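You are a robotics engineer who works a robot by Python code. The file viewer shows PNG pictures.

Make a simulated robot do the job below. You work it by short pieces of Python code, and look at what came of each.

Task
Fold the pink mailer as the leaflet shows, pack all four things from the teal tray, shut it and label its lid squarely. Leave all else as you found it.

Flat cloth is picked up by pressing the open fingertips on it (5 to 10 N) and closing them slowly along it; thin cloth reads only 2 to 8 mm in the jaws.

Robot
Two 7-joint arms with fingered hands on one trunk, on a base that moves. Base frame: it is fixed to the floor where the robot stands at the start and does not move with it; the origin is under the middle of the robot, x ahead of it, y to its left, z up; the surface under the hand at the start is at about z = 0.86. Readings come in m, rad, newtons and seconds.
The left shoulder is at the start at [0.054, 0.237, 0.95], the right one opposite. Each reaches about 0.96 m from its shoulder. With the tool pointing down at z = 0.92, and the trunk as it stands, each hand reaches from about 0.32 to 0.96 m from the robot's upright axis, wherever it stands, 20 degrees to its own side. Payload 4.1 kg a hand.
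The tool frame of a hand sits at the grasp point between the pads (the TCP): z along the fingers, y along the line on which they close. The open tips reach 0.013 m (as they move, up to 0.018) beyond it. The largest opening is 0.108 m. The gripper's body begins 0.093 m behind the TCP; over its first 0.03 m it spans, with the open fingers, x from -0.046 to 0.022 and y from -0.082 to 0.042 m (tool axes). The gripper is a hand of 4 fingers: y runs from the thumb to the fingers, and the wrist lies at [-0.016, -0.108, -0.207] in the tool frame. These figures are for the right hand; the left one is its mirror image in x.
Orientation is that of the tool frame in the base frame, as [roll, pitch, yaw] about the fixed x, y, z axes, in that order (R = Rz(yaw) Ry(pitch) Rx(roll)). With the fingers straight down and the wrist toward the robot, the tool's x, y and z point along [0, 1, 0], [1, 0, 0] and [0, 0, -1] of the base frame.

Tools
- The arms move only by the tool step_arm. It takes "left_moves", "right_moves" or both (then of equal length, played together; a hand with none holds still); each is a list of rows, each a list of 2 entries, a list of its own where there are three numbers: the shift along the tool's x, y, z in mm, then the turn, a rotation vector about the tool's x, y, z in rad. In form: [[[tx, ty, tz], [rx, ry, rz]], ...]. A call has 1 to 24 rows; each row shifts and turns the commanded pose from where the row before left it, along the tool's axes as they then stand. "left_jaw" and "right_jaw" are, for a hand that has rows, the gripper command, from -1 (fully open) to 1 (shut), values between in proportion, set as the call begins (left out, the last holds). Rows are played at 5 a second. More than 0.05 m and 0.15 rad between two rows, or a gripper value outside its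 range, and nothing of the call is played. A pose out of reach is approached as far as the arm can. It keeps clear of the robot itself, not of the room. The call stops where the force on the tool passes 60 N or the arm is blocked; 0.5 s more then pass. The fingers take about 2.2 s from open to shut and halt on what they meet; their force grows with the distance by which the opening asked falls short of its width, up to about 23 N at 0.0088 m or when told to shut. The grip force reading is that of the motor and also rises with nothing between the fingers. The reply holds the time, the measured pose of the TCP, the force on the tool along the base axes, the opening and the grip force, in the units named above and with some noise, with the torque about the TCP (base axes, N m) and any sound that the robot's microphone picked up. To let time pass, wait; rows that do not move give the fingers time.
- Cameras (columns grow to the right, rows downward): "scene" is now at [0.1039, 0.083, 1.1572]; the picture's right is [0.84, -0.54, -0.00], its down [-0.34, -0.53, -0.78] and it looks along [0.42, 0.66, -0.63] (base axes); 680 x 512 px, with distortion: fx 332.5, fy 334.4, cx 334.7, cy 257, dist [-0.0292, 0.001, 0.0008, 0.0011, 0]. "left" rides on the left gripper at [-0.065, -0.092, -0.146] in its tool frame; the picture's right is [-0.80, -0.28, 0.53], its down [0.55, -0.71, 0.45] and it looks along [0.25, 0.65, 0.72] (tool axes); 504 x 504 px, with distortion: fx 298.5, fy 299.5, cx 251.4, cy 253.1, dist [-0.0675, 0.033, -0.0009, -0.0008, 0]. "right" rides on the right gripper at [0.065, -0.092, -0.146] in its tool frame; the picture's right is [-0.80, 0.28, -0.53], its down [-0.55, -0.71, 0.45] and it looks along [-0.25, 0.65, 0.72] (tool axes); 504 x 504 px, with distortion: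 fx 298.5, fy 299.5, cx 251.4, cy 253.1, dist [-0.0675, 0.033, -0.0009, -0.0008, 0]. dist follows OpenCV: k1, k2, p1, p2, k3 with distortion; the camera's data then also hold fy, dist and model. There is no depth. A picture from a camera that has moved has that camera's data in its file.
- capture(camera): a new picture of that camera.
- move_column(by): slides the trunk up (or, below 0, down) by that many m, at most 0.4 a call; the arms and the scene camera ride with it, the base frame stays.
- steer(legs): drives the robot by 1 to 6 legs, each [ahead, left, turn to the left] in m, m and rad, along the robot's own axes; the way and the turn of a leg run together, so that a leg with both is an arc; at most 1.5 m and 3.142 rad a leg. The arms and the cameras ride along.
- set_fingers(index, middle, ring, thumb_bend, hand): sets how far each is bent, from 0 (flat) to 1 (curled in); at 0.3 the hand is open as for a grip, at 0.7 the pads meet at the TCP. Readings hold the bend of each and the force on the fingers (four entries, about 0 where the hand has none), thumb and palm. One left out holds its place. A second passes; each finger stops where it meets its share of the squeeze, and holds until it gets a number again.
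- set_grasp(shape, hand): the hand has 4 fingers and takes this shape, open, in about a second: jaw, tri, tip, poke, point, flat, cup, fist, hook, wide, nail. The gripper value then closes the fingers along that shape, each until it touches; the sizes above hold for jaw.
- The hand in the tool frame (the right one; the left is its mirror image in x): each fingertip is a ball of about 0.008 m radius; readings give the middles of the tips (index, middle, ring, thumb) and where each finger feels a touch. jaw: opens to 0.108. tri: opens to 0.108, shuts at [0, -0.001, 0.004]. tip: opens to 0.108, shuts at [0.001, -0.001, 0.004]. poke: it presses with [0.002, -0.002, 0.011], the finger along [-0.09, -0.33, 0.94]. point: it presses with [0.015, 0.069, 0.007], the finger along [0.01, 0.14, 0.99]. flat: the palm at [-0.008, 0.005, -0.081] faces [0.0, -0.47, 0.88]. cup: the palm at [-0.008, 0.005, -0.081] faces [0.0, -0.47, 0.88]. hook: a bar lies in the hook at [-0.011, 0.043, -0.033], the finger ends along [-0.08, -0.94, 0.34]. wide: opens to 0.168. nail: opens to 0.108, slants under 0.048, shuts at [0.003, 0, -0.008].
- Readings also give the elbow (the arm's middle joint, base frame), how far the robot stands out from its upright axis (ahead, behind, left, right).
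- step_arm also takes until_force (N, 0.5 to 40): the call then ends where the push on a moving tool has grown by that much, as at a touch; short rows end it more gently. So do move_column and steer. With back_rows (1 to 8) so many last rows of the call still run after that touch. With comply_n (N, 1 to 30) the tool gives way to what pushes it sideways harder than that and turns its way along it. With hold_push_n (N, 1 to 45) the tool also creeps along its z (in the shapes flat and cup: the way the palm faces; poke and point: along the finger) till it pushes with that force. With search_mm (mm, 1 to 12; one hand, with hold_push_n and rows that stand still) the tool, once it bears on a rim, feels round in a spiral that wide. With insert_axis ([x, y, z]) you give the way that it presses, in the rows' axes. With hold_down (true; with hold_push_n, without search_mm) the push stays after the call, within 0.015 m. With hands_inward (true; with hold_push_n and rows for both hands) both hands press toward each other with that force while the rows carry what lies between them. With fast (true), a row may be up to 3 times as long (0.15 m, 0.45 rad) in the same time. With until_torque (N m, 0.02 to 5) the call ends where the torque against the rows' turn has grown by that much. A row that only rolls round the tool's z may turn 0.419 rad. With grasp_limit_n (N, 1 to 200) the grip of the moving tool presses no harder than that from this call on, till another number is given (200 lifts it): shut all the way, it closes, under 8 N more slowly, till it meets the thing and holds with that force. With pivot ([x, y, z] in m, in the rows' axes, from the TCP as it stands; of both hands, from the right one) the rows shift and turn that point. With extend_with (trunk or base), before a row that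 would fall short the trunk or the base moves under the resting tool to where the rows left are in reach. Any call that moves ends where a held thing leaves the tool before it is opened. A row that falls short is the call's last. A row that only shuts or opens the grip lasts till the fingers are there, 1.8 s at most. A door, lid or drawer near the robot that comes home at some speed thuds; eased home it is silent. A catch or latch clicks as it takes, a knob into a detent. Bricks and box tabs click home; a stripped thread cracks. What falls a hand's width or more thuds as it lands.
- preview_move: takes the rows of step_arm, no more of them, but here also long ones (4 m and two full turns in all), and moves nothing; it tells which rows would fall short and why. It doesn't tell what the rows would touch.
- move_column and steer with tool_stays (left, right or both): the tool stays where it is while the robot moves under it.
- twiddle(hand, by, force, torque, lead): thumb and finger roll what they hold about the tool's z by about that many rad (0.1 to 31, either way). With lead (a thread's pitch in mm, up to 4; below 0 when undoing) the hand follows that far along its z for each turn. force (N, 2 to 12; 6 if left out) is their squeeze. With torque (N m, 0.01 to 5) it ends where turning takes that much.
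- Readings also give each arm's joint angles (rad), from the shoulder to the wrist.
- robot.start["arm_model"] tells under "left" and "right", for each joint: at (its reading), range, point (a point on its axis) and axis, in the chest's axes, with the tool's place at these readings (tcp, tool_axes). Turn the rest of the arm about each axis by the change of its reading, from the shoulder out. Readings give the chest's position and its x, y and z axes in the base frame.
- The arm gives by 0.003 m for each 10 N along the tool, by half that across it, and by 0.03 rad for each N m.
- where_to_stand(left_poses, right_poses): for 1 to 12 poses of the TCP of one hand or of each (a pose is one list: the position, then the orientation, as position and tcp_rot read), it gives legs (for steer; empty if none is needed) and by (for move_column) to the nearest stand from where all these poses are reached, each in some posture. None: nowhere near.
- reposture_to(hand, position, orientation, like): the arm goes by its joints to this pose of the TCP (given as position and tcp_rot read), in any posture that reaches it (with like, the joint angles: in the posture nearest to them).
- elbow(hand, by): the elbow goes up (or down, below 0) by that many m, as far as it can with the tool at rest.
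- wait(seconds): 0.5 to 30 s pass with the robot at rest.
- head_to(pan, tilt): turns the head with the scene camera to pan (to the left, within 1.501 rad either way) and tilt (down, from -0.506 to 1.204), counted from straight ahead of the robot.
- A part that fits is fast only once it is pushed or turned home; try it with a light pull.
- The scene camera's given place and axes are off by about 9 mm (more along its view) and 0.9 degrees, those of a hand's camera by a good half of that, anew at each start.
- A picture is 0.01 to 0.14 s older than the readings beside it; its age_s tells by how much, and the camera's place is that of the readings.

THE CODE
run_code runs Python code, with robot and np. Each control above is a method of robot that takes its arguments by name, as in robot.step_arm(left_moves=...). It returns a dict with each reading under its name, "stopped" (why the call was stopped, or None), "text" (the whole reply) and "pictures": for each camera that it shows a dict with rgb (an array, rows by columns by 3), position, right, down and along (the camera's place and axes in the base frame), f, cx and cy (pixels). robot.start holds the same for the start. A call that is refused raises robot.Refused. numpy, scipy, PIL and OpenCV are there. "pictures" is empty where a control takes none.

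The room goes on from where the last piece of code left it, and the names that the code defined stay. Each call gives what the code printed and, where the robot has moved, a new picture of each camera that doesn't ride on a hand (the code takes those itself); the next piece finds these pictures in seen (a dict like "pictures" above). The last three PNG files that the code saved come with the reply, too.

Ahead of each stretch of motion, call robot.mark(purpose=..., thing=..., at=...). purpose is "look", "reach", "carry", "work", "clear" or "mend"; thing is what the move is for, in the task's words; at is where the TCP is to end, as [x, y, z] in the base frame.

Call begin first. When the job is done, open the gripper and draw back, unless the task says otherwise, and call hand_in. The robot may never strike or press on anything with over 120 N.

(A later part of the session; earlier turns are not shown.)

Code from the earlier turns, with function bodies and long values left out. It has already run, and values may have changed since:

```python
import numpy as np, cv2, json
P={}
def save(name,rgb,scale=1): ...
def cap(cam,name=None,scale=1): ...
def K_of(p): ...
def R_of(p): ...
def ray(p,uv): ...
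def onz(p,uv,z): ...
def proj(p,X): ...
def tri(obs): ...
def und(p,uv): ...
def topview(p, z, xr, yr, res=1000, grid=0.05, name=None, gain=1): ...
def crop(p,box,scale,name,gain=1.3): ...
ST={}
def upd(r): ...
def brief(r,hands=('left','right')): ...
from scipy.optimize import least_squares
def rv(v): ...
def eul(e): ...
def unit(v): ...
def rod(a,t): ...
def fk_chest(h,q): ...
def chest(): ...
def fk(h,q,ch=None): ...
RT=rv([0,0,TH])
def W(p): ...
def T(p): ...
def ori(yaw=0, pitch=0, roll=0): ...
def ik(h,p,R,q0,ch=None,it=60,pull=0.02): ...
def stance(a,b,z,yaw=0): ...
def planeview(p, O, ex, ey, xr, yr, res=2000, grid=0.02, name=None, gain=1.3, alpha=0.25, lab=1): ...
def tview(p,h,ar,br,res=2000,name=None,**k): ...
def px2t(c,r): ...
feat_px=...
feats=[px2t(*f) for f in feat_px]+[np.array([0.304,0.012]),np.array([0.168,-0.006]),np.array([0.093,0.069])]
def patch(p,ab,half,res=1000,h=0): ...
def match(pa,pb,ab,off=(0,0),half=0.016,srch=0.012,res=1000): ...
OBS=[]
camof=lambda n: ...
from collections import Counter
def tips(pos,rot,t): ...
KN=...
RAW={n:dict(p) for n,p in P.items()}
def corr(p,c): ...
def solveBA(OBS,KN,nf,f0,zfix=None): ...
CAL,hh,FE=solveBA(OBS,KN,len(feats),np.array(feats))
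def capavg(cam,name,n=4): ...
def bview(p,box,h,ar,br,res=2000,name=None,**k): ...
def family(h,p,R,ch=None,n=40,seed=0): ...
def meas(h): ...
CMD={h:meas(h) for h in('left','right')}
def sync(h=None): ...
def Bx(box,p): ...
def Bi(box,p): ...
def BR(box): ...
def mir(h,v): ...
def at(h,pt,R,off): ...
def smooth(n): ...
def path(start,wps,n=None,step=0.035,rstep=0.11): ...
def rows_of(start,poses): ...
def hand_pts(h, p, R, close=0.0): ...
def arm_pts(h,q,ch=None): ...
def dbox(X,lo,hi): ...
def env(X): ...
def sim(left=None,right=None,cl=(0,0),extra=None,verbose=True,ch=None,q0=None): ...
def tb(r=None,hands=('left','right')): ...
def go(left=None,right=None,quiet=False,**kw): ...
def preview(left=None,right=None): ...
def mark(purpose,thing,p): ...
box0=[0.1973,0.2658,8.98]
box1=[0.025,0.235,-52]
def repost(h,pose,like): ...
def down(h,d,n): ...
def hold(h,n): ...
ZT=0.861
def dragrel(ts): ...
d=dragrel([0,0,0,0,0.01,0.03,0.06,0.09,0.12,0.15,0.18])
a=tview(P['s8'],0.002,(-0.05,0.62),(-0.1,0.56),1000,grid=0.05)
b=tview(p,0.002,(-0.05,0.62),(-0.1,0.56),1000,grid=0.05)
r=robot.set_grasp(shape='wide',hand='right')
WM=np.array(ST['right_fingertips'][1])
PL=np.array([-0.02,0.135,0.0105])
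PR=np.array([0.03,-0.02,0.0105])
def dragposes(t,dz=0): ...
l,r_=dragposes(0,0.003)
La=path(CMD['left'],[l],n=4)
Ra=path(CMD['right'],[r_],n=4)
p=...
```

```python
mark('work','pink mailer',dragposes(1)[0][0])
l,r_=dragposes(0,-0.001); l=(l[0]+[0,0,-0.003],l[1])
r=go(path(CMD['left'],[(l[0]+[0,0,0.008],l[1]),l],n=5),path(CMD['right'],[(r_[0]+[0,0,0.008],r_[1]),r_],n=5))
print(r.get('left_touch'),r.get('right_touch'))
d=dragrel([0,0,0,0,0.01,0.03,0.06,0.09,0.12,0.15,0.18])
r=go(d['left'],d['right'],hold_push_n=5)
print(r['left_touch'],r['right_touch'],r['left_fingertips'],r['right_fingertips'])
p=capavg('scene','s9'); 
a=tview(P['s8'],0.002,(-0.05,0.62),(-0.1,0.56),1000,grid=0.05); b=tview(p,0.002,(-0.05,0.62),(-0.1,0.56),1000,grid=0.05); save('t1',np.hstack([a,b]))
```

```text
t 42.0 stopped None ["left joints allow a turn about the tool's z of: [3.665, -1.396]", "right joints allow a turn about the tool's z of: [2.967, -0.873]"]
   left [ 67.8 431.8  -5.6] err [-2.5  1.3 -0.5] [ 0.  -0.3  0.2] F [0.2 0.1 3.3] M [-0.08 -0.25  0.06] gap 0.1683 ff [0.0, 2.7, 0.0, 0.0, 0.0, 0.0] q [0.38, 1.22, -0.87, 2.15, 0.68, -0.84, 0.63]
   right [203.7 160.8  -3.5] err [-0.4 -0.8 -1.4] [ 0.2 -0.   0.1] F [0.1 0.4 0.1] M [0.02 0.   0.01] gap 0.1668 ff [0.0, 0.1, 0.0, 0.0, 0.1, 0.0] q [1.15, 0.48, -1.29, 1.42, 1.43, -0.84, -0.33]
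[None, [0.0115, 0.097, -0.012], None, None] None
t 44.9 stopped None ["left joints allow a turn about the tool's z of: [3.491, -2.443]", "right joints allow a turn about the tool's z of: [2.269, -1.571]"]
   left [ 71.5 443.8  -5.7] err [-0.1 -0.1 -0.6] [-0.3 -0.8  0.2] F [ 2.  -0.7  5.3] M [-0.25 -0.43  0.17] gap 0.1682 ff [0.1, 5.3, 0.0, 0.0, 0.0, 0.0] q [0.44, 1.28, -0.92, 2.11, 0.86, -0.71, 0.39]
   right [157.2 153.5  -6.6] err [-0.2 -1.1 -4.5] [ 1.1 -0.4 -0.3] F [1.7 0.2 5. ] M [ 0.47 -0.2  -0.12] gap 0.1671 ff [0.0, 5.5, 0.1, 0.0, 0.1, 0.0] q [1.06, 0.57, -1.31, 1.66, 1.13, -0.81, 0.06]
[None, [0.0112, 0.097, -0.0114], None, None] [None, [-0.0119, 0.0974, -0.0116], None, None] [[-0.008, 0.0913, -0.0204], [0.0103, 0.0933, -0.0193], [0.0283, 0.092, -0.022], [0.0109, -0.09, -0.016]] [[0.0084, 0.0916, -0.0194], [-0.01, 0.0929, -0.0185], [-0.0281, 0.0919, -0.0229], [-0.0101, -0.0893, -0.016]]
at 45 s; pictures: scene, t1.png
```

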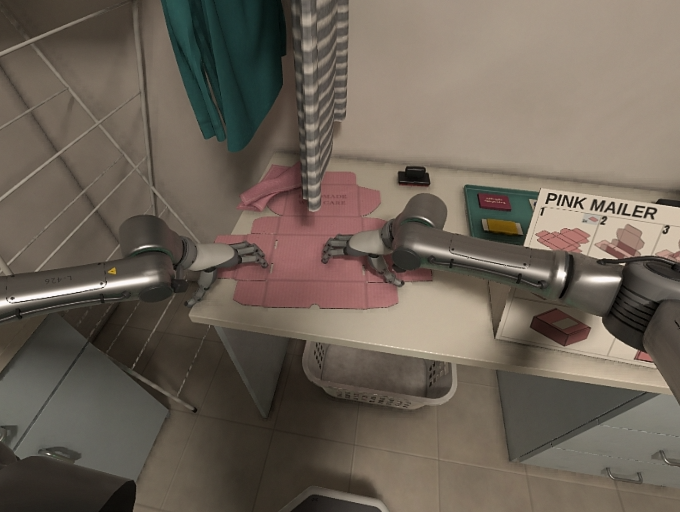

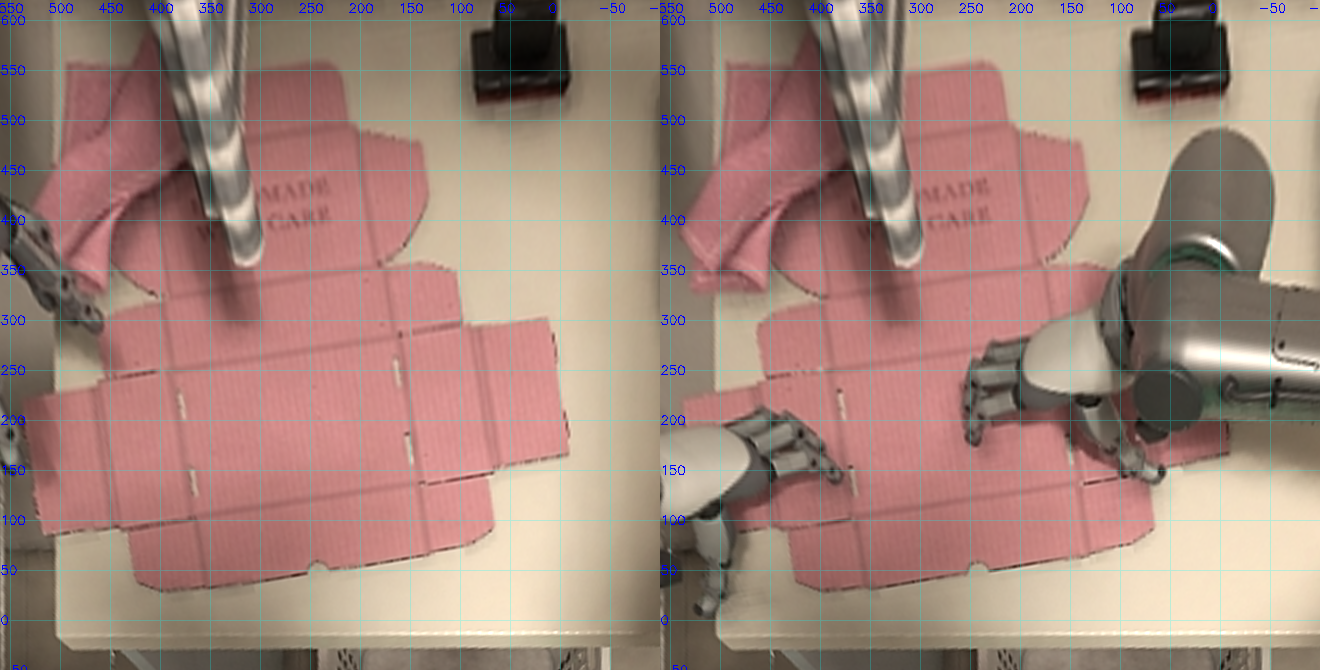

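```python
capavg('left','l2',3); capavg('right','r4',3)
def tipsT(h):
    p,R=meas(h); return np.array([p+R@np.array(t) for t in ST[h+'_fingertips']])
def around(p,X,half,scale,name=None,gain=1.6):
    u,v=proj(p,W(X))[0]; H_,W_=p['rgb'].shape[:2]
    x0=int(np.clip(u-half,0,W_-2*half)); y0=int(np.clip(v-half,0,H_-2*half))
    return crop(p,(x0,y0,x0+2*half,y0+2*half),scale,name,gain)
a=around(P['l2'],tipsT('right')[1],45,7); b=around(P['r4'],tipsT('left')[1],45,7)
c=around(P['l2'],tipsT('left')[1],45,7); d=around(P['s9'],tipsT('left')[1],45,7)
save('c1',np.vstack([np.hstack([a,b]),np.hstack([c,d])]))
print(tipsT('left')*1000,tipsT('right')*1000)
```

```text
[[139.96032289 381.75533957  11.13004058]
 [152.57869471 395.15906216  10.02690271]
 [162.49557349 410.21503799  12.8470281 ]
 [  6.88076113 506.37050776  13.80400723]] [[178.28400218 243.6768517    9.80473826]
 [196.1476859  239.08755366   8.8628533 ]
 [213.05707856 232.57484882  13.29310337]
 [138.86770851  66.14166668  12.3015112 ]]
at 45 s; pictures: c1.png
```

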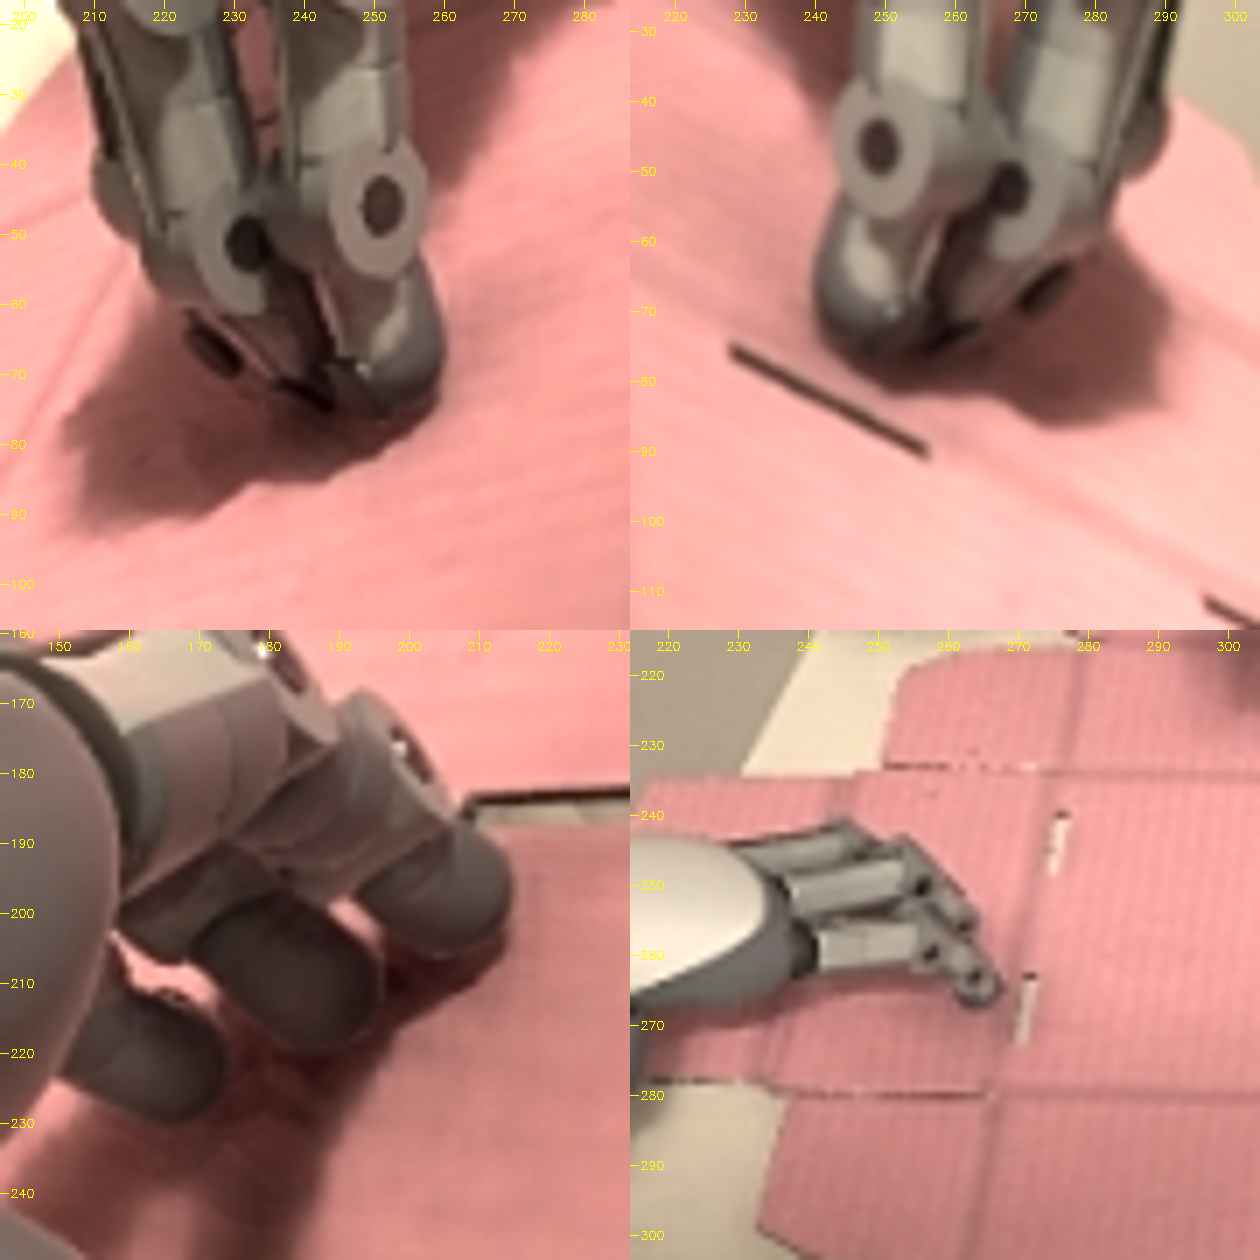

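```python
mark('mend','pink mailer',CMD['left'][0]+[0,0,0.015])
r=go(down('left',-0.016,2),down('right',-0.016,2),quiet=True)
r=robot.set_grasp(shape='flat',hand='left'); upd(r)
r=robot.set_grasp(shape='flat',hand='right'); tb(r); sync()
print(ST['left_fingertips'],ST['right_fingertips'],ST['left_bend'])
print(tipsT('left')*1000,tipsT('right')*1000)
capavg('left','l2',2); capavg('right','r4',2); capavg('scene','s9',2); save('c1',np.hstack([P['l2']['rgb'],P['r4']['rgb']]),1.5)
crop(P['s9'],(130,180,470,330),4,'c2')
```

```text
t 47.6 stopped None []
   left [ 72.3 445.5   7.6] err [ 0.8  1.7 -2.7] [ 0.4  0.8 -0.2] F [-0.1  0.6  0.3] M [0.   0.01 0.01] gap 0.1038 ff [0.0, 0.0, 0.0, 0.1, 0.1, 0.1] q [0.46, 1.3, -0.92, 2.13, 0.9, -0.74, 0.39]
   right [156.5 152.2   3.4] err [-0.7 -1.3 -6. ] [-1.2  0.5  0.2] F [0.8 0.6 0.5] M [0.01 0.02 0.  ] gap 0.1041 ff [0.0, 0.0, 0.0, 0.0, 0.0, 0.0] q [1.08, 0.58, -1.31, 1.69, 1.14, -0.85, 0.08]
[[-0.0131, 0.1026, -0.0262], [0.0104, 0.1147, -0.0222], [0.0352, 0.1059, -0.0253], [-0.0143, 0.0548, -0.0301]] [[0.0116, 0.1015, -0.0253], [-0.0118, 0.1141, -0.0211], [-0.0351, 0.1027, -0.0244], [0.012, 0.0464, -0.0231]] [0.0, 0.0, 0.0, 0.3]
[[146.86668102 371.98976601  28.14943232]
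 [170.56771774 383.45609591  23.51865085]
 [178.78279295 408.38880479  27.1190074 ]
 [108.38692641 399.89196364  34.65065163]] [[177.44061139 253.47505765  23.03275657]
 [203.51611041 257.93053816  18.11574081]
 [222.1790753  240.0368386   22.02077062]
 [159.90658136 201.19868712  23.89813252]]
at 48 s; pictures: scene, c1.png, c2.png
```

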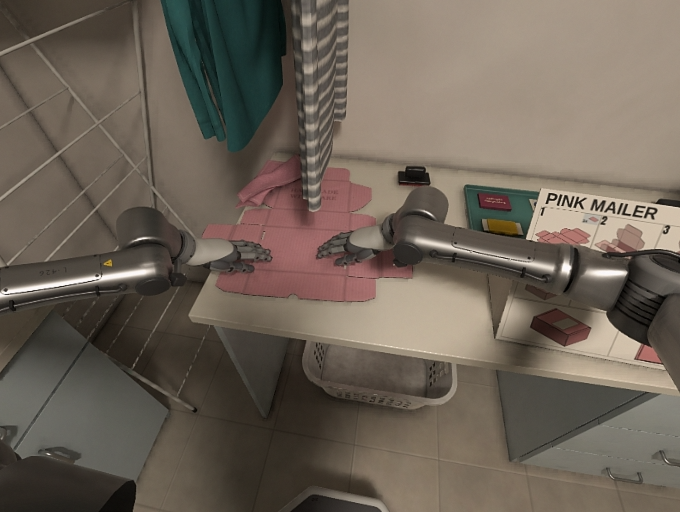

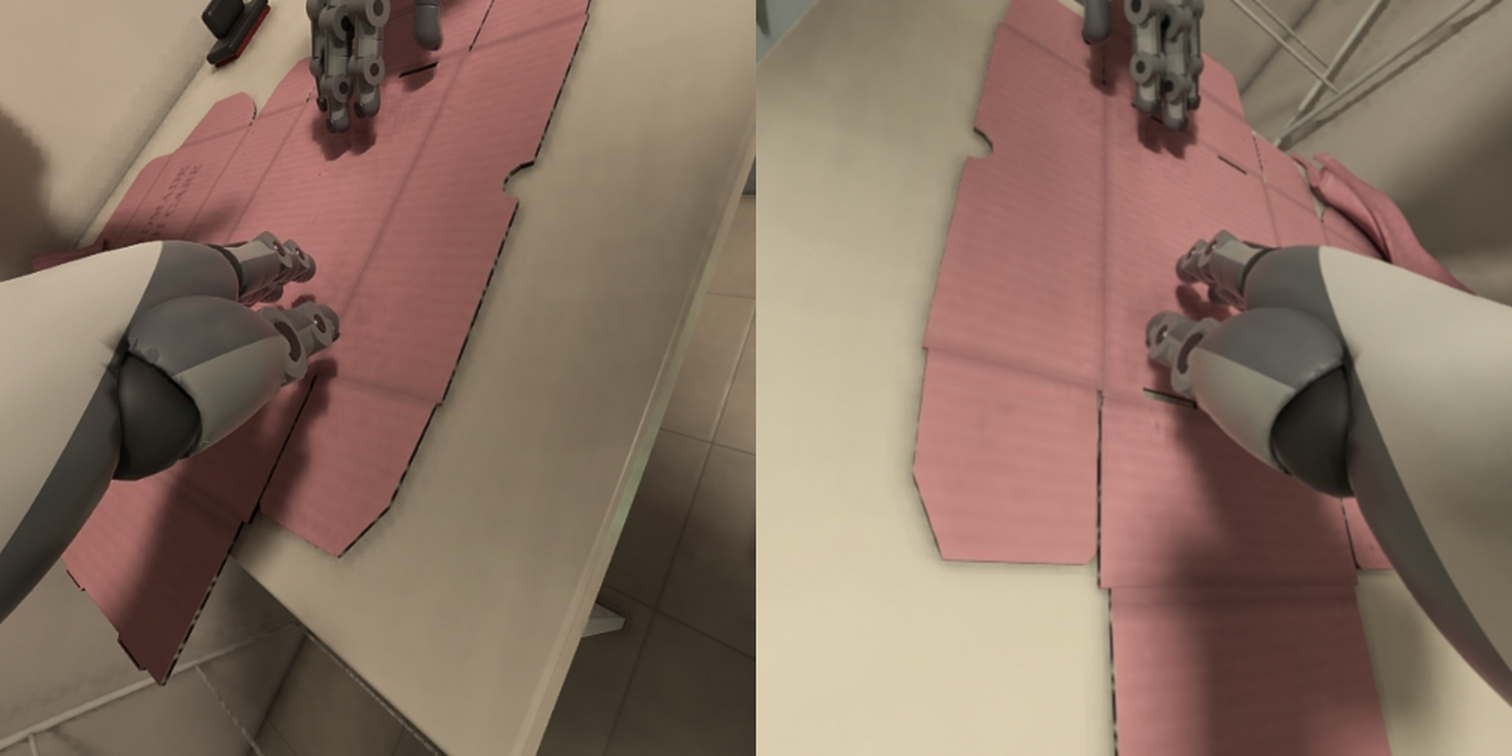

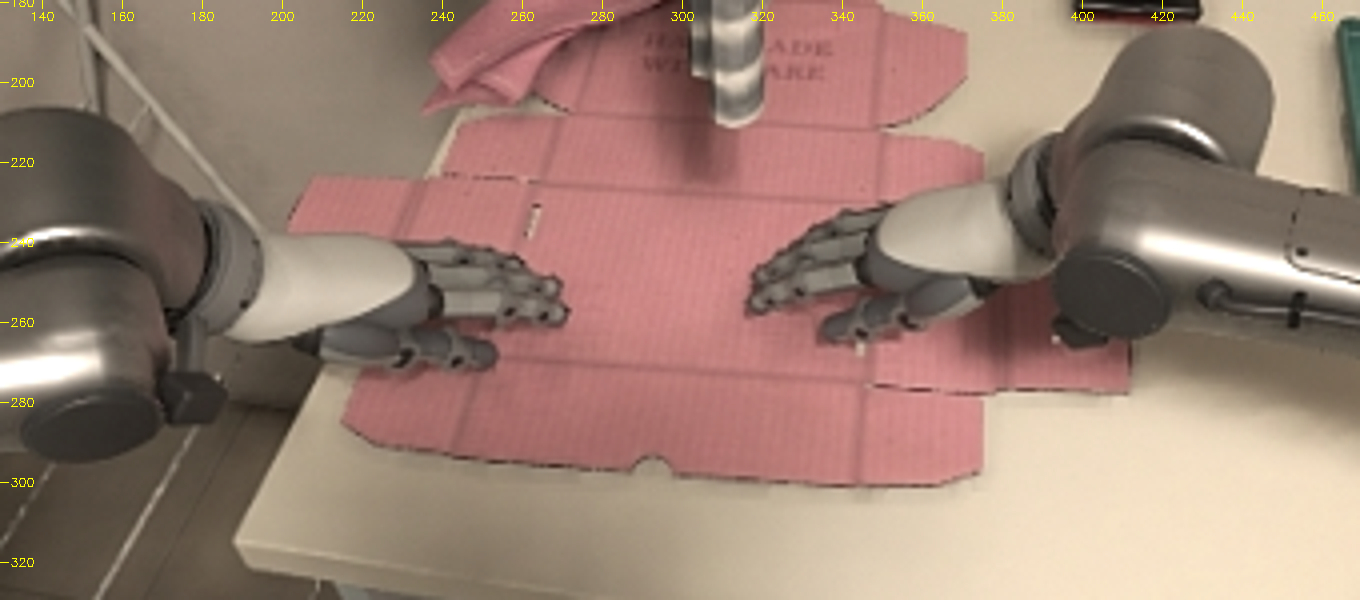

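```python
s9old=None
capavg('scene','s10',8)
a=tview(P['s8'],0.002,(-0.05,0.66),(-0.05,0.62),1000,grid=0.05); b=tview(P['s10'],0.002,(-0.05,0.66),(-0.05,0.62),1000,grid=0.05); save('t1',np.hstack([a,b]))
save('c1',np.vstack([crop(P['s8'],(225,140,385,220),8,None,1.5),crop(P['s10'],(225,140,385,220),8,None,1.5)]))
print(ST['right_fingertips'])
```

```text
[[0.0116, 0.1015, -0.0253], [-0.0118, 0.1141, -0.0211], [-0.0351, 0.1027, -0.0244], [0.012, 0.0464, -0.0231]]
at 48 s; pictures: t1.png, c1.png
```

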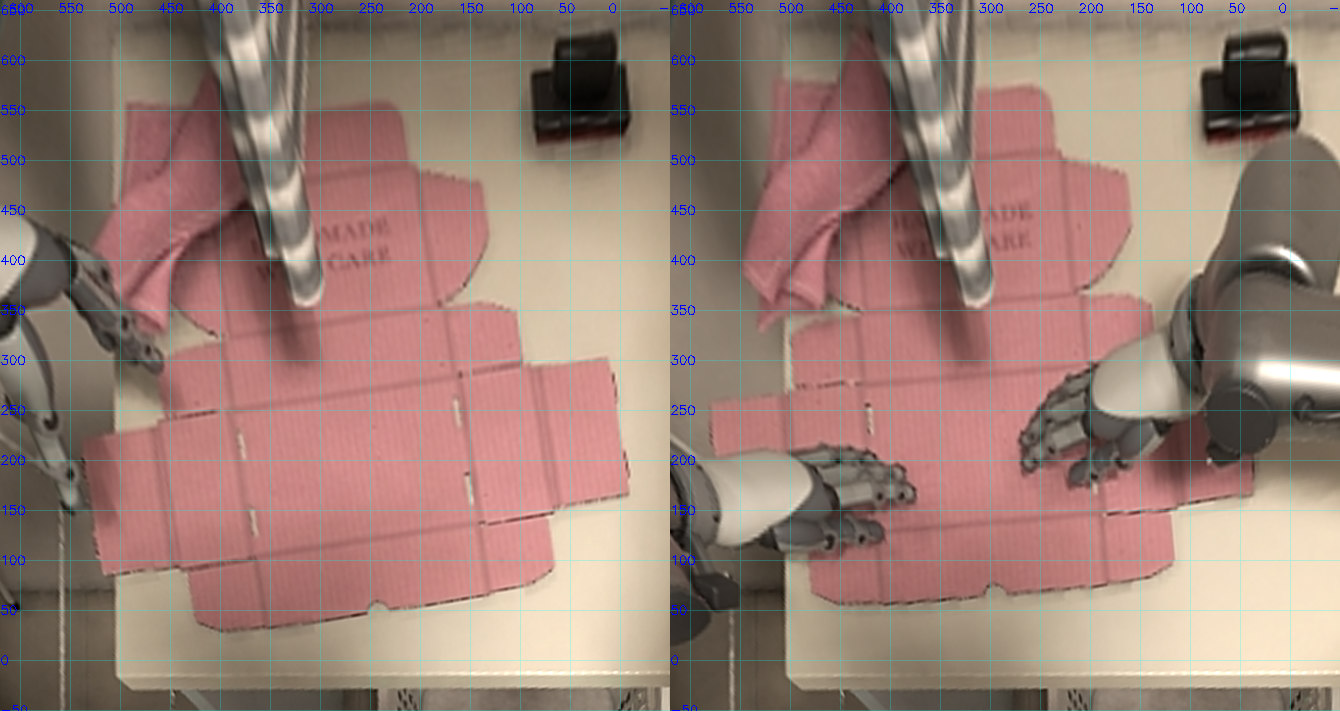

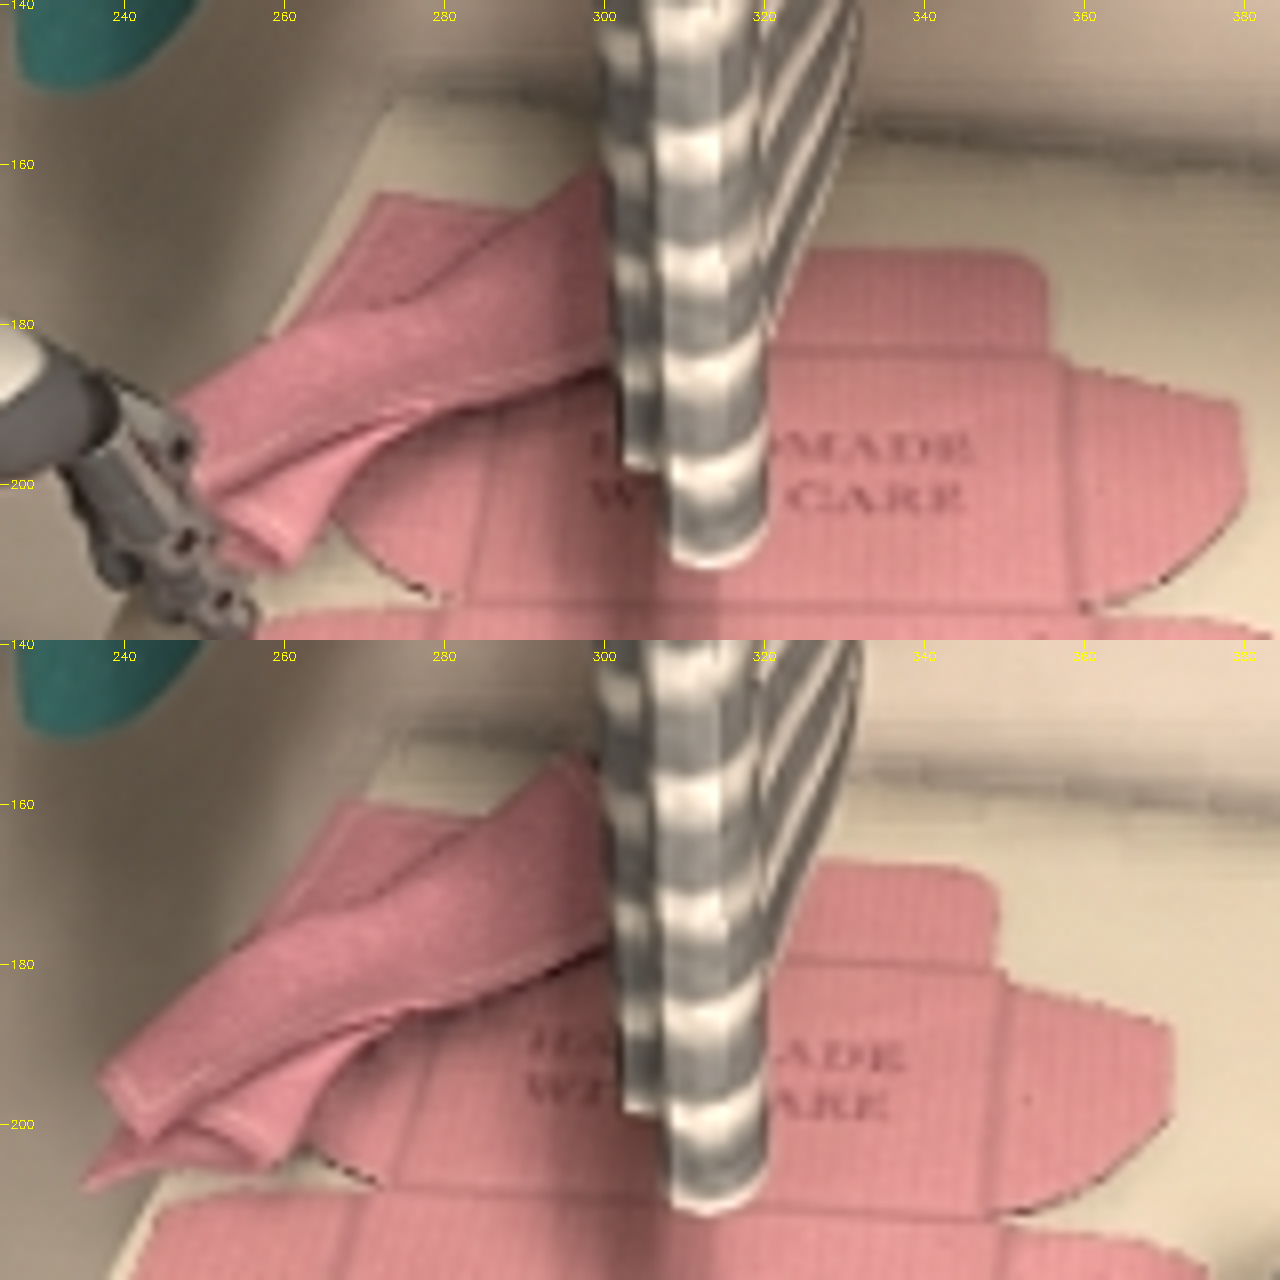

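```python
# mailer model, mm, in the flat layout (a', b'); each panel: parent, hinge point, hinge axis (positive = fold up/in), outline
def _mk():
    M={}
    M['base']=(None,None,None,[(-74.5,-116.5),(-74.5,116.5),(74.5,116.5),(74.5,-116.5)])
    M['front']=('base',(-74.5,0),(0,1),[(-74.5,-113.5),(-148.5,-113.5),(-148.5,-11),(-141,-8),(-138,0),(-141,8),(-148.5,11),(-148.5,113.5),(-74.5,113.5)])
    M['back']=('base',(74.5,0),(0,-1),[(74.5,-113.5),(148.5,-113.5),(148.5,113.5),(74.5,113.5)])
    M['lid']=('back',(148.5,0),(0,-1),[(148.5,-107.5),(293,-107.5),(293,107.5),(148.5,107.5)])
    M['tuck']=('lid',(293,0),(0,-1),[(293,-103),(340,-103),(353,-98),(360,-85),(360,85),(353,98),(340,103),(293,103)])
    for s,n in((1,'L'),(-1,'R')):
        for t,w in((-1,'front'),(1,'back')):
            M['e'+w[0]+n]=(w,(0,113.5*s),(s,0),[(77.5*t,113.5*s),(77.5*t,184*s),(131*t,184*s),(143.5*t,157*s),(146.5*t,113.5*s)])
        M['out'+n]=('base',(0,116.5*s),(s,0),[(-76,116.5*s),(-76,191.5*s),(76,191.5*s),(76,116.5*s)])
        M['top'+n]=('out'+n,(0,191.5*s),(s,0),[(-72,191.5*s),(-72,198*s),(72,198*s),(72,191.5*s)])
        M['in'+n]=('top'+n,(0,198*s),(s,0),[(-72,198*s),(-69,269*s),(-54,269*s),(-54,272*s),(-24,272*s),(-24,269*s),(24,269*s),(24,272*s),(54,272*s),(54,269*s),(69,269*s),(72,198*s)])
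        M['dust'+n]=('lid',(0,107.5*s),(s,0),[(149,107.5*s),(153,124*s),(163,139*s),(183,155*s),(207,171*s),(263,171*s),(284,107.5*s)])
    return M
BM=_mk(); HB=0.001
def frames(box,ang):
    F={'base':(BR(box),np.array([box[0],box[1],HB]))}
    for k,(par,hp,ax,_) in BM.items():
        if par is None: continue
        Rp,tp=F[par]; Rj=rod(np.array([ax[0],ax[1],0.]),np.radians(ang.get(k,0))); c=np.array([hp[0],hp[1],0])/1000
        F[k]=(Rp@Rj,tp+Rp@(c-Rj@c))
    return F
def bp(box,ang,k,a,b,n=0):
    R,t=frames(box,ang)[k]; return t+R@np.array([a,b,n])/1000
def overlay(p,box,ang,name=None,bb=None,scale=4,gain=1.4,only=None,margin=15,both=False):
    F=frames(box,ang); U={}
    for k in BM:
        if only and k not in only: continue
        R,t=F[k]; o=np.array(BM[k][3],float)/1000; o=np.r_[o,o[:1]]
        o=np.concatenate([np.linspace(o[i],o[i+1],6) for i in range(len(o)-1)])
        U[k]=proj(p,W(t+np.c_[o,np.zeros(len(o))]@R.T))
    H_,W_=p['rgb'].shape[:2]
    if bb is None:
        A=np.concatenate(list(U.values())); A=A[A[:,0]>-5000]
        bb=(int(max(0,A[:,0].min()-margin)),int(max(0,A[:,1].min()-margin)),int(min(W_,A[:,0].max()+margin)),int(min(H_,A[:,1].max()+margin)))
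    im0=crop(p,bb,scale,None,gain); im=im0.copy()
    for k,u in U.items():
        u=(u-np.array(bb[:2])+0.5)*scale
        for i in range(len(u)-1):
            if abs(u[i]).max()<5000 and abs(u[i+1]).max()<5000: cv2.line(im,tuple(np.round(u[i]*8).astype(int)),tuple(np.round(u[i+1]*8).astype(int)),(0,255,0),1,cv2.LINE_AA,3)
    if both: im=np.hstack([im0,im]) if im.shape[1]<=im.shape[0]*1.2 else np.vstack([im0,im])
    if name: save(name,im)
    return im
def pink(p):
    a=np.asarray(p['rgb'],np.float32); return (a[...,0]-a[...,1])/(a[...,0]+a[...,1]+10)
def samples(keys=None,ds=8):
    S=[]
    for k in (keys or BM):
        o=np.array(BM[k][3],float); c=o.mean(0)
        for i in range(len(o)):
            a,b=o[i],o[(i+1)%len(o)]; L=np.linalg.norm(b-a)
            if L<8: continue
            n=np.array([(b-a)[1],-(b-a)[0]])/L
            if np.dot(n,(a+b)/2-c)<0: n=-n
            m=max(1,int(L/ds))
            for j in range(m): S.append((k,a+(b-a)*(j+.5)/m,(b-a)/L,n))
    return S
from scipy.ndimage import map_coordinates
def fit(ps,box,ang,free=(),pose=True,keys=None,rng=(10,6,3,2),verbose=True,prior=30):
    # fit the silhouette (pink against not pink) of the model to the pictures
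    S=samples(keys); ks=np.array([s[0] for s in S]); Pm=np.array([np.r_[s[1],0] for s in S])/1000; Tm=np.array([np.r_[s[2],0] for s in S]); Nm=np.array([np.r_[s[3],0] for s in S])
    def unpack(x):
        b=list(np.array(box)+(x[:3]*np.array([.001,.001,.3]) if pose else 0)); a=dict(ang); 
        for i,k in enumerate(free): a[k]=ang.get(k,0)+x[3+i]
        return b,a
    def pts(x,D=None):
        F=frames(*unpack(x)); X=np.zeros_like(Pm)
        for k in set(ks): m=ks==k; X[m]=F[k][1]+(Pm[m]+(0 if D is None else D[m]))@F[k][0].T
        return W(X)
    x=np.zeros(3+len(free)); PK=[cv2.GaussianBlur(pink(p),(0,0),0.6) for p in ps]
    for r_ in rng:
        data=[]
        for p,pk in zip(ps,PK):
            u=proj(p,pts(x)); t=proj(p,pts(x,Tm*0.002))-u; o=proj(p,pts(x,Nm*0.002))-u
            n=np.c_[t[:,1],-t[:,0]]; n/=np.linalg.norm(n,axis=1)[:,None]+1e-9; n*=np.sign((n*o).sum(1))[:,None]
            s=np.arange(-r_-2,r_+2.01,0.25); Q=u[:,None]+n[:,None]*s[None,:,None]
            v=map_coordinates(pk,[Q[...,1],Q[...,0]],order=1,cval=np.nan)
            g=v[:,:-16]-v[:,16:]; g2=v[:,6:-10]-v[:,10:-6]; sc=np.nan_to_num(g+g2,nan=-1); j=sc.argmax(1); I=np.arange(len(j))
            ok=(np.nan_to_num(g)[I,j]>0.08)&(np.nan_to_num(v,nan=1)[I,j+16]<0.085)&(j>0)&(j<sc.shape[1]-1)
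            data.append((p,ok,(u+n*s[j+8][:,None])[ok],n[ok]))
        def res(x):
            X=pts(x); return np.concatenate([((proj(p,X[ok])-q)*n).sum(1) if ok.any() else np.zeros(0) for p,ok,q,n in data]+[x/prior])
        so=least_squares(res,x,loss='cauchy',f_scale=max(0.6,r_/4),diff_step=None,x_scale=1.0); x=so.x
    b,a=unpack(x)
    if verbose: print('fit box',np.round(b,4).tolist(),{k:round(a[k],1) for k in free},'n',[int(d[1].sum()) for d in data],'med',round(float(np.median(np.abs(so.fun))),2),{k:int(sum((d[1]&(ks==k)).sum() for d in data)) for k in free})
    return b,a
ANG={}
print('orig'); b00,_=fit([P['s7'],P['s4'],P['l1'],P['r3']],box0,{},rng=(4,3,2))
for n in('s7','s8','l1','r3'): fit([P[n]],box0,{},rng=(4,3,2))
BOX,_=fit([P['s10'],P['l2'],P['r4']],[0.213,0.305,3.5],{})
overlay(P['s10'],BOX,{},'c1',scale=5);
```

```text
orig
fit box [0.1945, 0.2654, 8.8879] {} n [171, 192, 52, 50] med 0.44 {}
fit box [0.1944, 0.2652, 8.9202] {} n [172] med 0.37 {}
fit box [0.1945, 0.2668, 8.8046] {} n [189] med 0.33 {}
fit box [0.1972, 0.2658, 9.0756] {} n [78] med 0.83 {}
fit box [0.1923, 0.2678, 8.5744] {} n [74] med 0.31 {}
fit box [0.2123, 0.3091, 5.0173] {} n [152, 69, 51] med 0.49 {}
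at 48 s; pictures: c1.png
```

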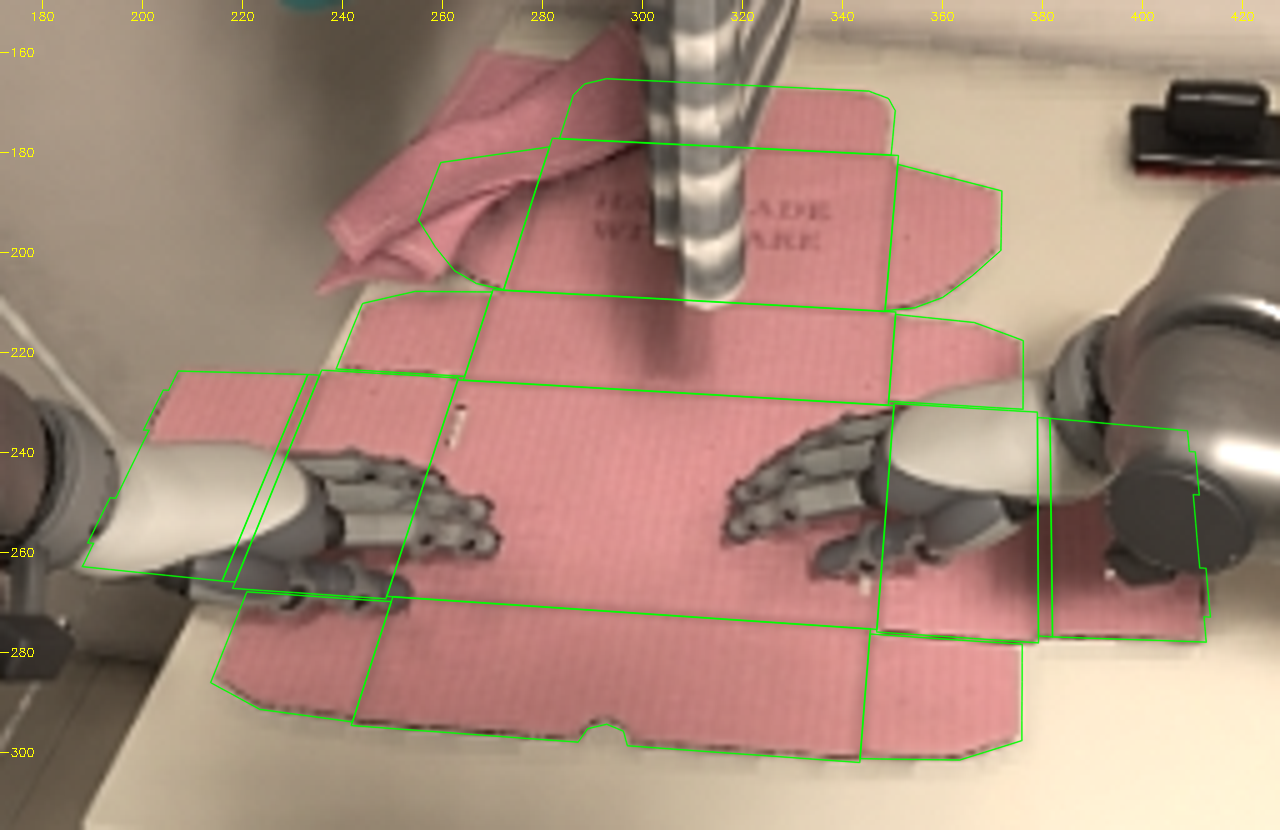

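```python
for i,f in enumerate(FE):
    ref='s7' if i<len(feat_px) else 's4'
    for n in('l1','r3'):
        q,v=match(P[ref],P[n],f,np.array((0,0)),srch=0.01)
        if v>0.8: OBS.append((n,i,proj(P[n],W([q[0],q[1],0]))[0]))
print(Counter(o[0] for o in OBS))
CAL,hh,FE=solveBA(OBS,KN,len(feats),FE,zfix=0.0015)
def recal():
    for n in RAW:
        st=P[n].get('ST'); P[n]=corr(RAW[n],CAL[camof(n)]); P[n]['ST']=st
recal()
for n in('s7','s8','l1','r3'): fit([P[n]],box0,{},rng=(4,3,2))
BOX,_=fit([P['s10'],P['l2'],P['r4']],BOX,{})
bview(P['s7'],fit([P['s7']],box0,{},rng=(4,3,2))[0],0.0015,(-0.17,0.38),(-0.29,0.29),2400,'t1',grid=0.02,alpha=0.15)
overlay(P['r3'],fit([P['r3']],box0,{},rng=(4,3,2))[0],{},'c1',scale=2);
overlay(P['l1'],fit([P['l1']],box0,{},rng=(4,3,2))[0],{},'c2',scale=2);
```

```text
Counter({'s7': 25, 's0': 19, 's4': 17, 's3': 14, 's8': 14, 's6': 13, 's1': 12, 'r2': 10, 'l0': 9, 'l1': 5, 'r3': 3})
rms 1.4914114124622029 h 0.0013946827174280989
[[  5.1 -14.2 -14.3   1.   -1.5 -13.1]
 [  3.2   4.2  -5.3   4.5   3.4   3.7]
 [ -4.9  13.9  -6.7   2.3  -1.2   3.2]]
fit box [0.1945, 0.266, 8.9235] {} n [169] med 0.27 {}
fit box [0.1956, 0.2676, 8.7863] {} n [189] med 0.26 {}
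fit box [0.1962, 0.2652, 8.9452] {} n [80] med 0.34 {}
fit box [0.195, 0.2669, 8.6292] {} n [42] med 0.74 {}
fit box [0.215, 0.3091, 5.0831] {} n [147, 115, 17] med 0.48 {}
fit box [0.1945, 0.266, 8.9235] {} n [169] med 0.27 {}
fit box [0.195, 0.2669, 8.6292] {} n [42] med 0.74 {}
fit box [0.1962, 0.2652, 8.9452] {} n [80] med 0.34 {}
at 48 s; pictures: t1.png, c1.png, c2.png
```

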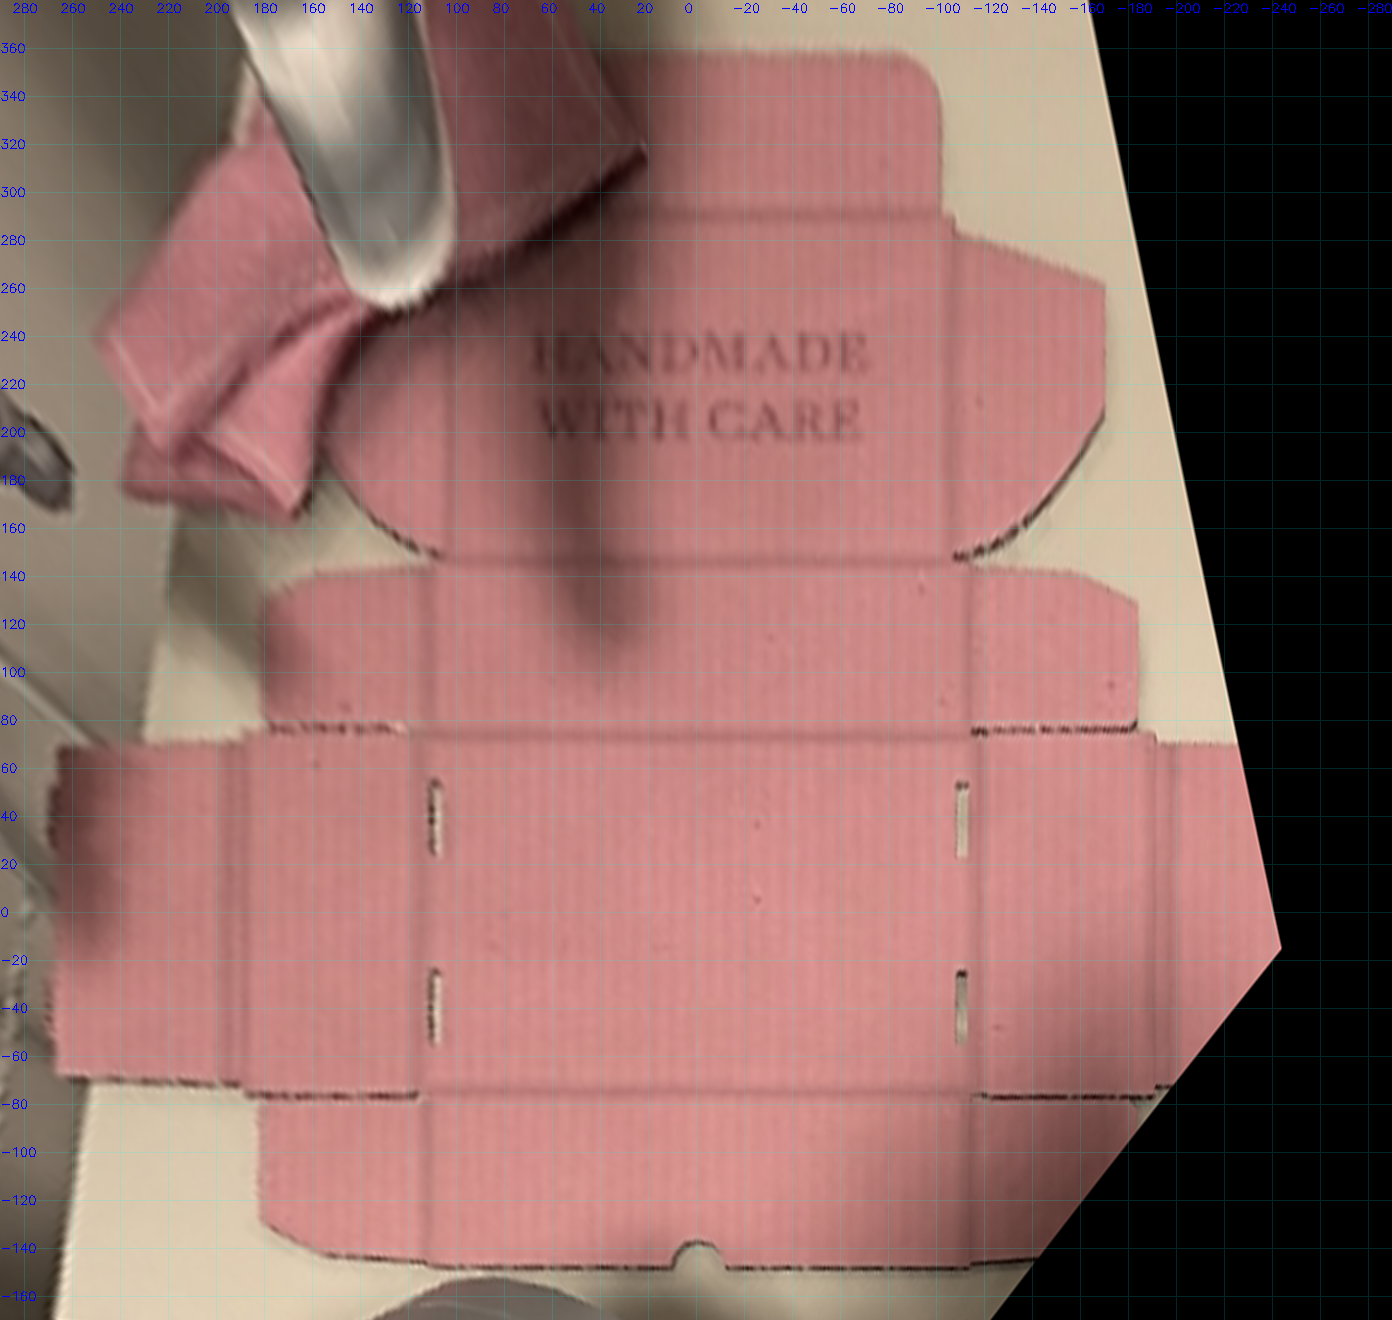

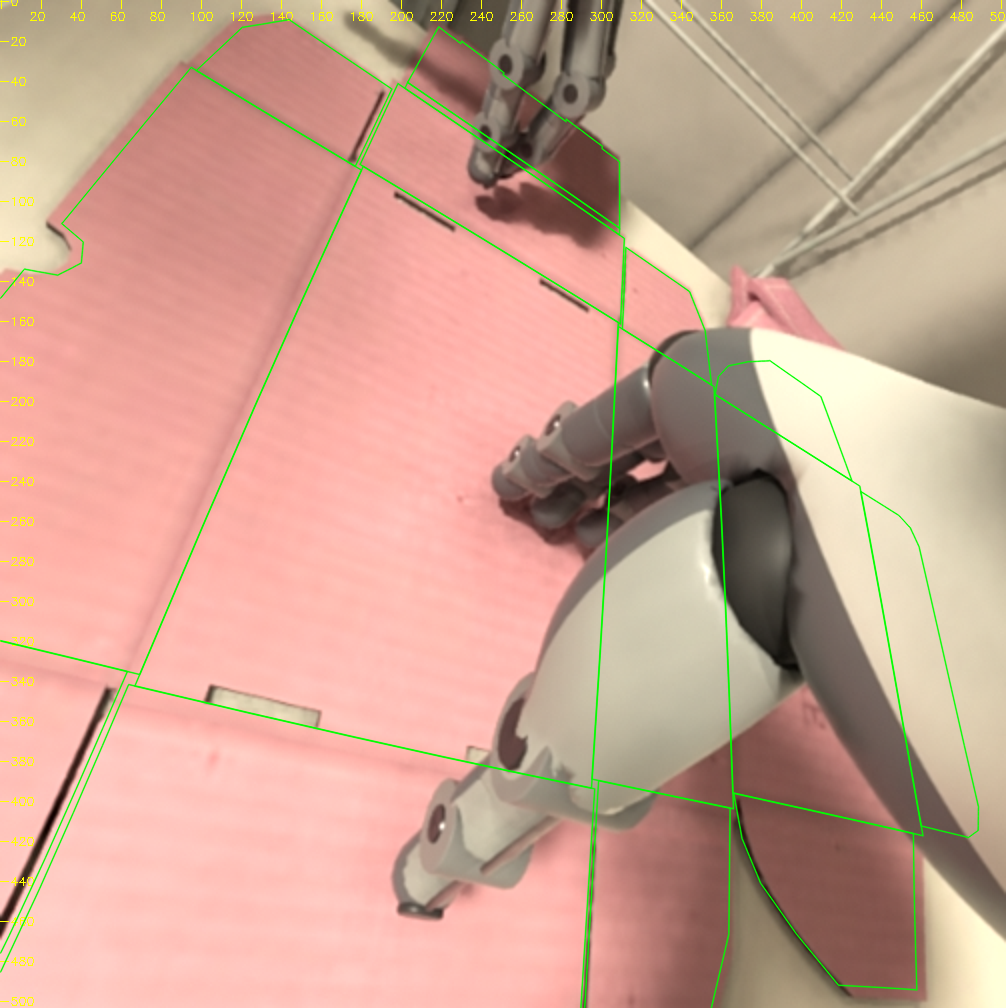

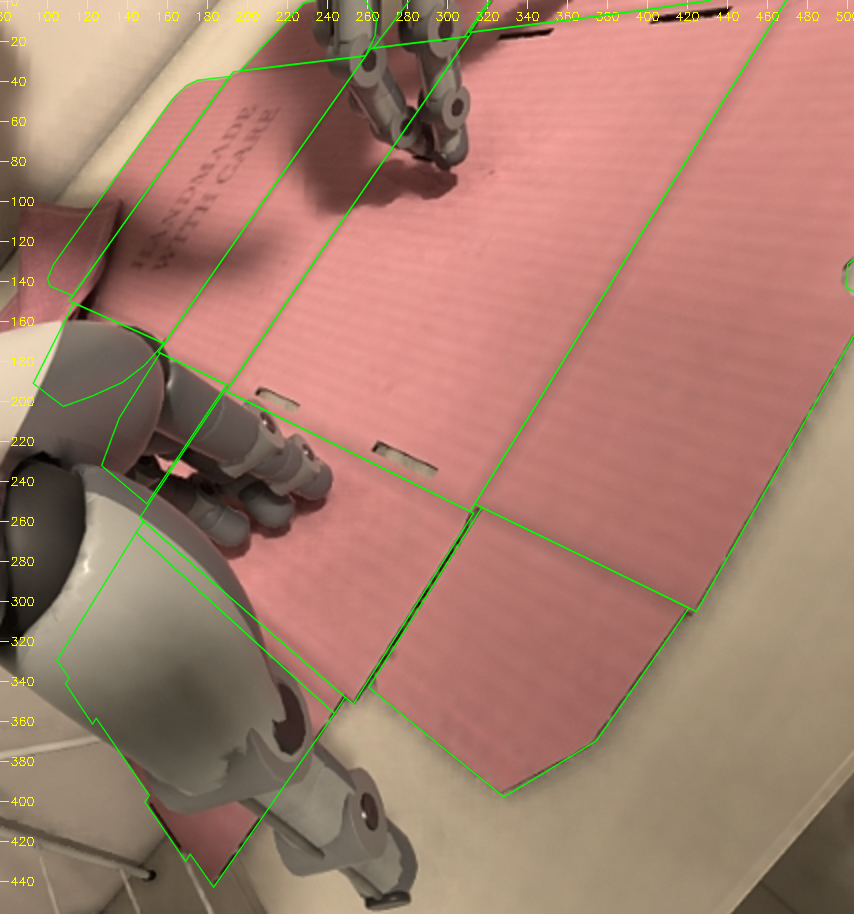

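```python
OBS=[o for o in OBS if o[0]!='r3']
for i,uv in((1,(425,211)),(0,(564,295)),(3,(264,707)),(5,(352,160)),(6,(110,692))): OBS.append(('r3',i,np.array(uv)/2-0.25))
CAL,hh,FE=solveBA(OBS,KN,len(feats),FE,zfix=0.0015); recal()
for n in('s7','s8','l1','r3','r2'): fit([P[n]],box0,{},rng=(4,3,2))
BOX,_=fit([P['s10'],P['l2'],P['r4']],BOX,{})
overlay(P['r4'],BOX,{},'c1',scale=2);
FM=np.array([-0.0115,0.1143,-0.0217])
# flat-hand spheres
_hp=hand_pts
def hand_pts(h,p,R,close=0.):
    if close!='flat': return _hp(h,p,R,close)
    out=[o for o in _hp(h,p,R,0) if o[2] not in('index','middle','ring','thumb')]
    for a,b,r,nm in(((.009,.034,-.086),(.012,.102,-.026),.009,'index'),((-.01,.034,-.088),(-.0115,.114,-.022),.009,'middle'),((-.028,.034,-.088),(-.035,.104,-.025),.009,'ring'),((.008,-.03,-.105),(.014,.05,-.027),.011,'thumb')):
        for t in np.linspace(0,1,12): out.append((p+R@mir(h,np.array(a)*(1-t)+np.array(b)*t),r,nm))
    return out
rp=at('right',Bx(BOX,[0.025,-0.03,0.0105]),ori(65,-5),FM)
lp=at('left',[0.455,0.445,0.06],ori(-8,2),FM)
La=path(CMD['left'],[(CMD['left'][0]+[0.06,0.01,0.05],ori(-28,0)),lp],n=11)
q=sim(La,[rp]*11,cl=('flat','flat')); preview(La)
```

```text
rms 0.809852887797598 h 0.0013851008314452662
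[[  4.9 -14.6 -14.3   1.   -1.4 -13.3]
 [  1.5   4.8  -5.7   4.6   2.9   2.9]
 [ -6.4  11.   -6.3   3.6  -1.6   6.9]]
fit box [0.1941, 0.2658, 8.9519] {} n [170] med 0.49 {}
fit box [0.195, 0.268, 8.7927] {} n [189] med 0.26 {}
fit box [0.1958, 0.2652, 8.9659] {} n [79] med 0.38 {}
fit box [0.195, 0.2654, 8.8122] {} n [88] med 0.25 {}
fit box [0.1938, 0.2671, 8.8954] {} n [130] med 0.29 {}
fit box [0.2139, 0.3091, 5.0619] {} n [149, 103, 65] med 0.44 {}
  n 11 joint margin {'left': (np.float64(0.39), 0), 'right': (np.float64(0.86), 10)} {'left': [0.87, 0.82, -0.92, 1.31, 0.84, -0.86, 0.57], 'right': [1.1, 0.46, -1.3, 1.54, 1.08, -0.89, 0.19]}
   l:table 30@0 middle | l:teal -21@9 wrist | r:table 2@0 middle
every row is in reach
left fingertips at the last pose, as now bent (base frame): [[0.499, 0.657, 0.925], [0.505, 0.683, 0.921], [0.491, 0.704, 0.925], [0.452, 0.644, 0.927]]
at 48 s; pictures: scene, c1.png
```

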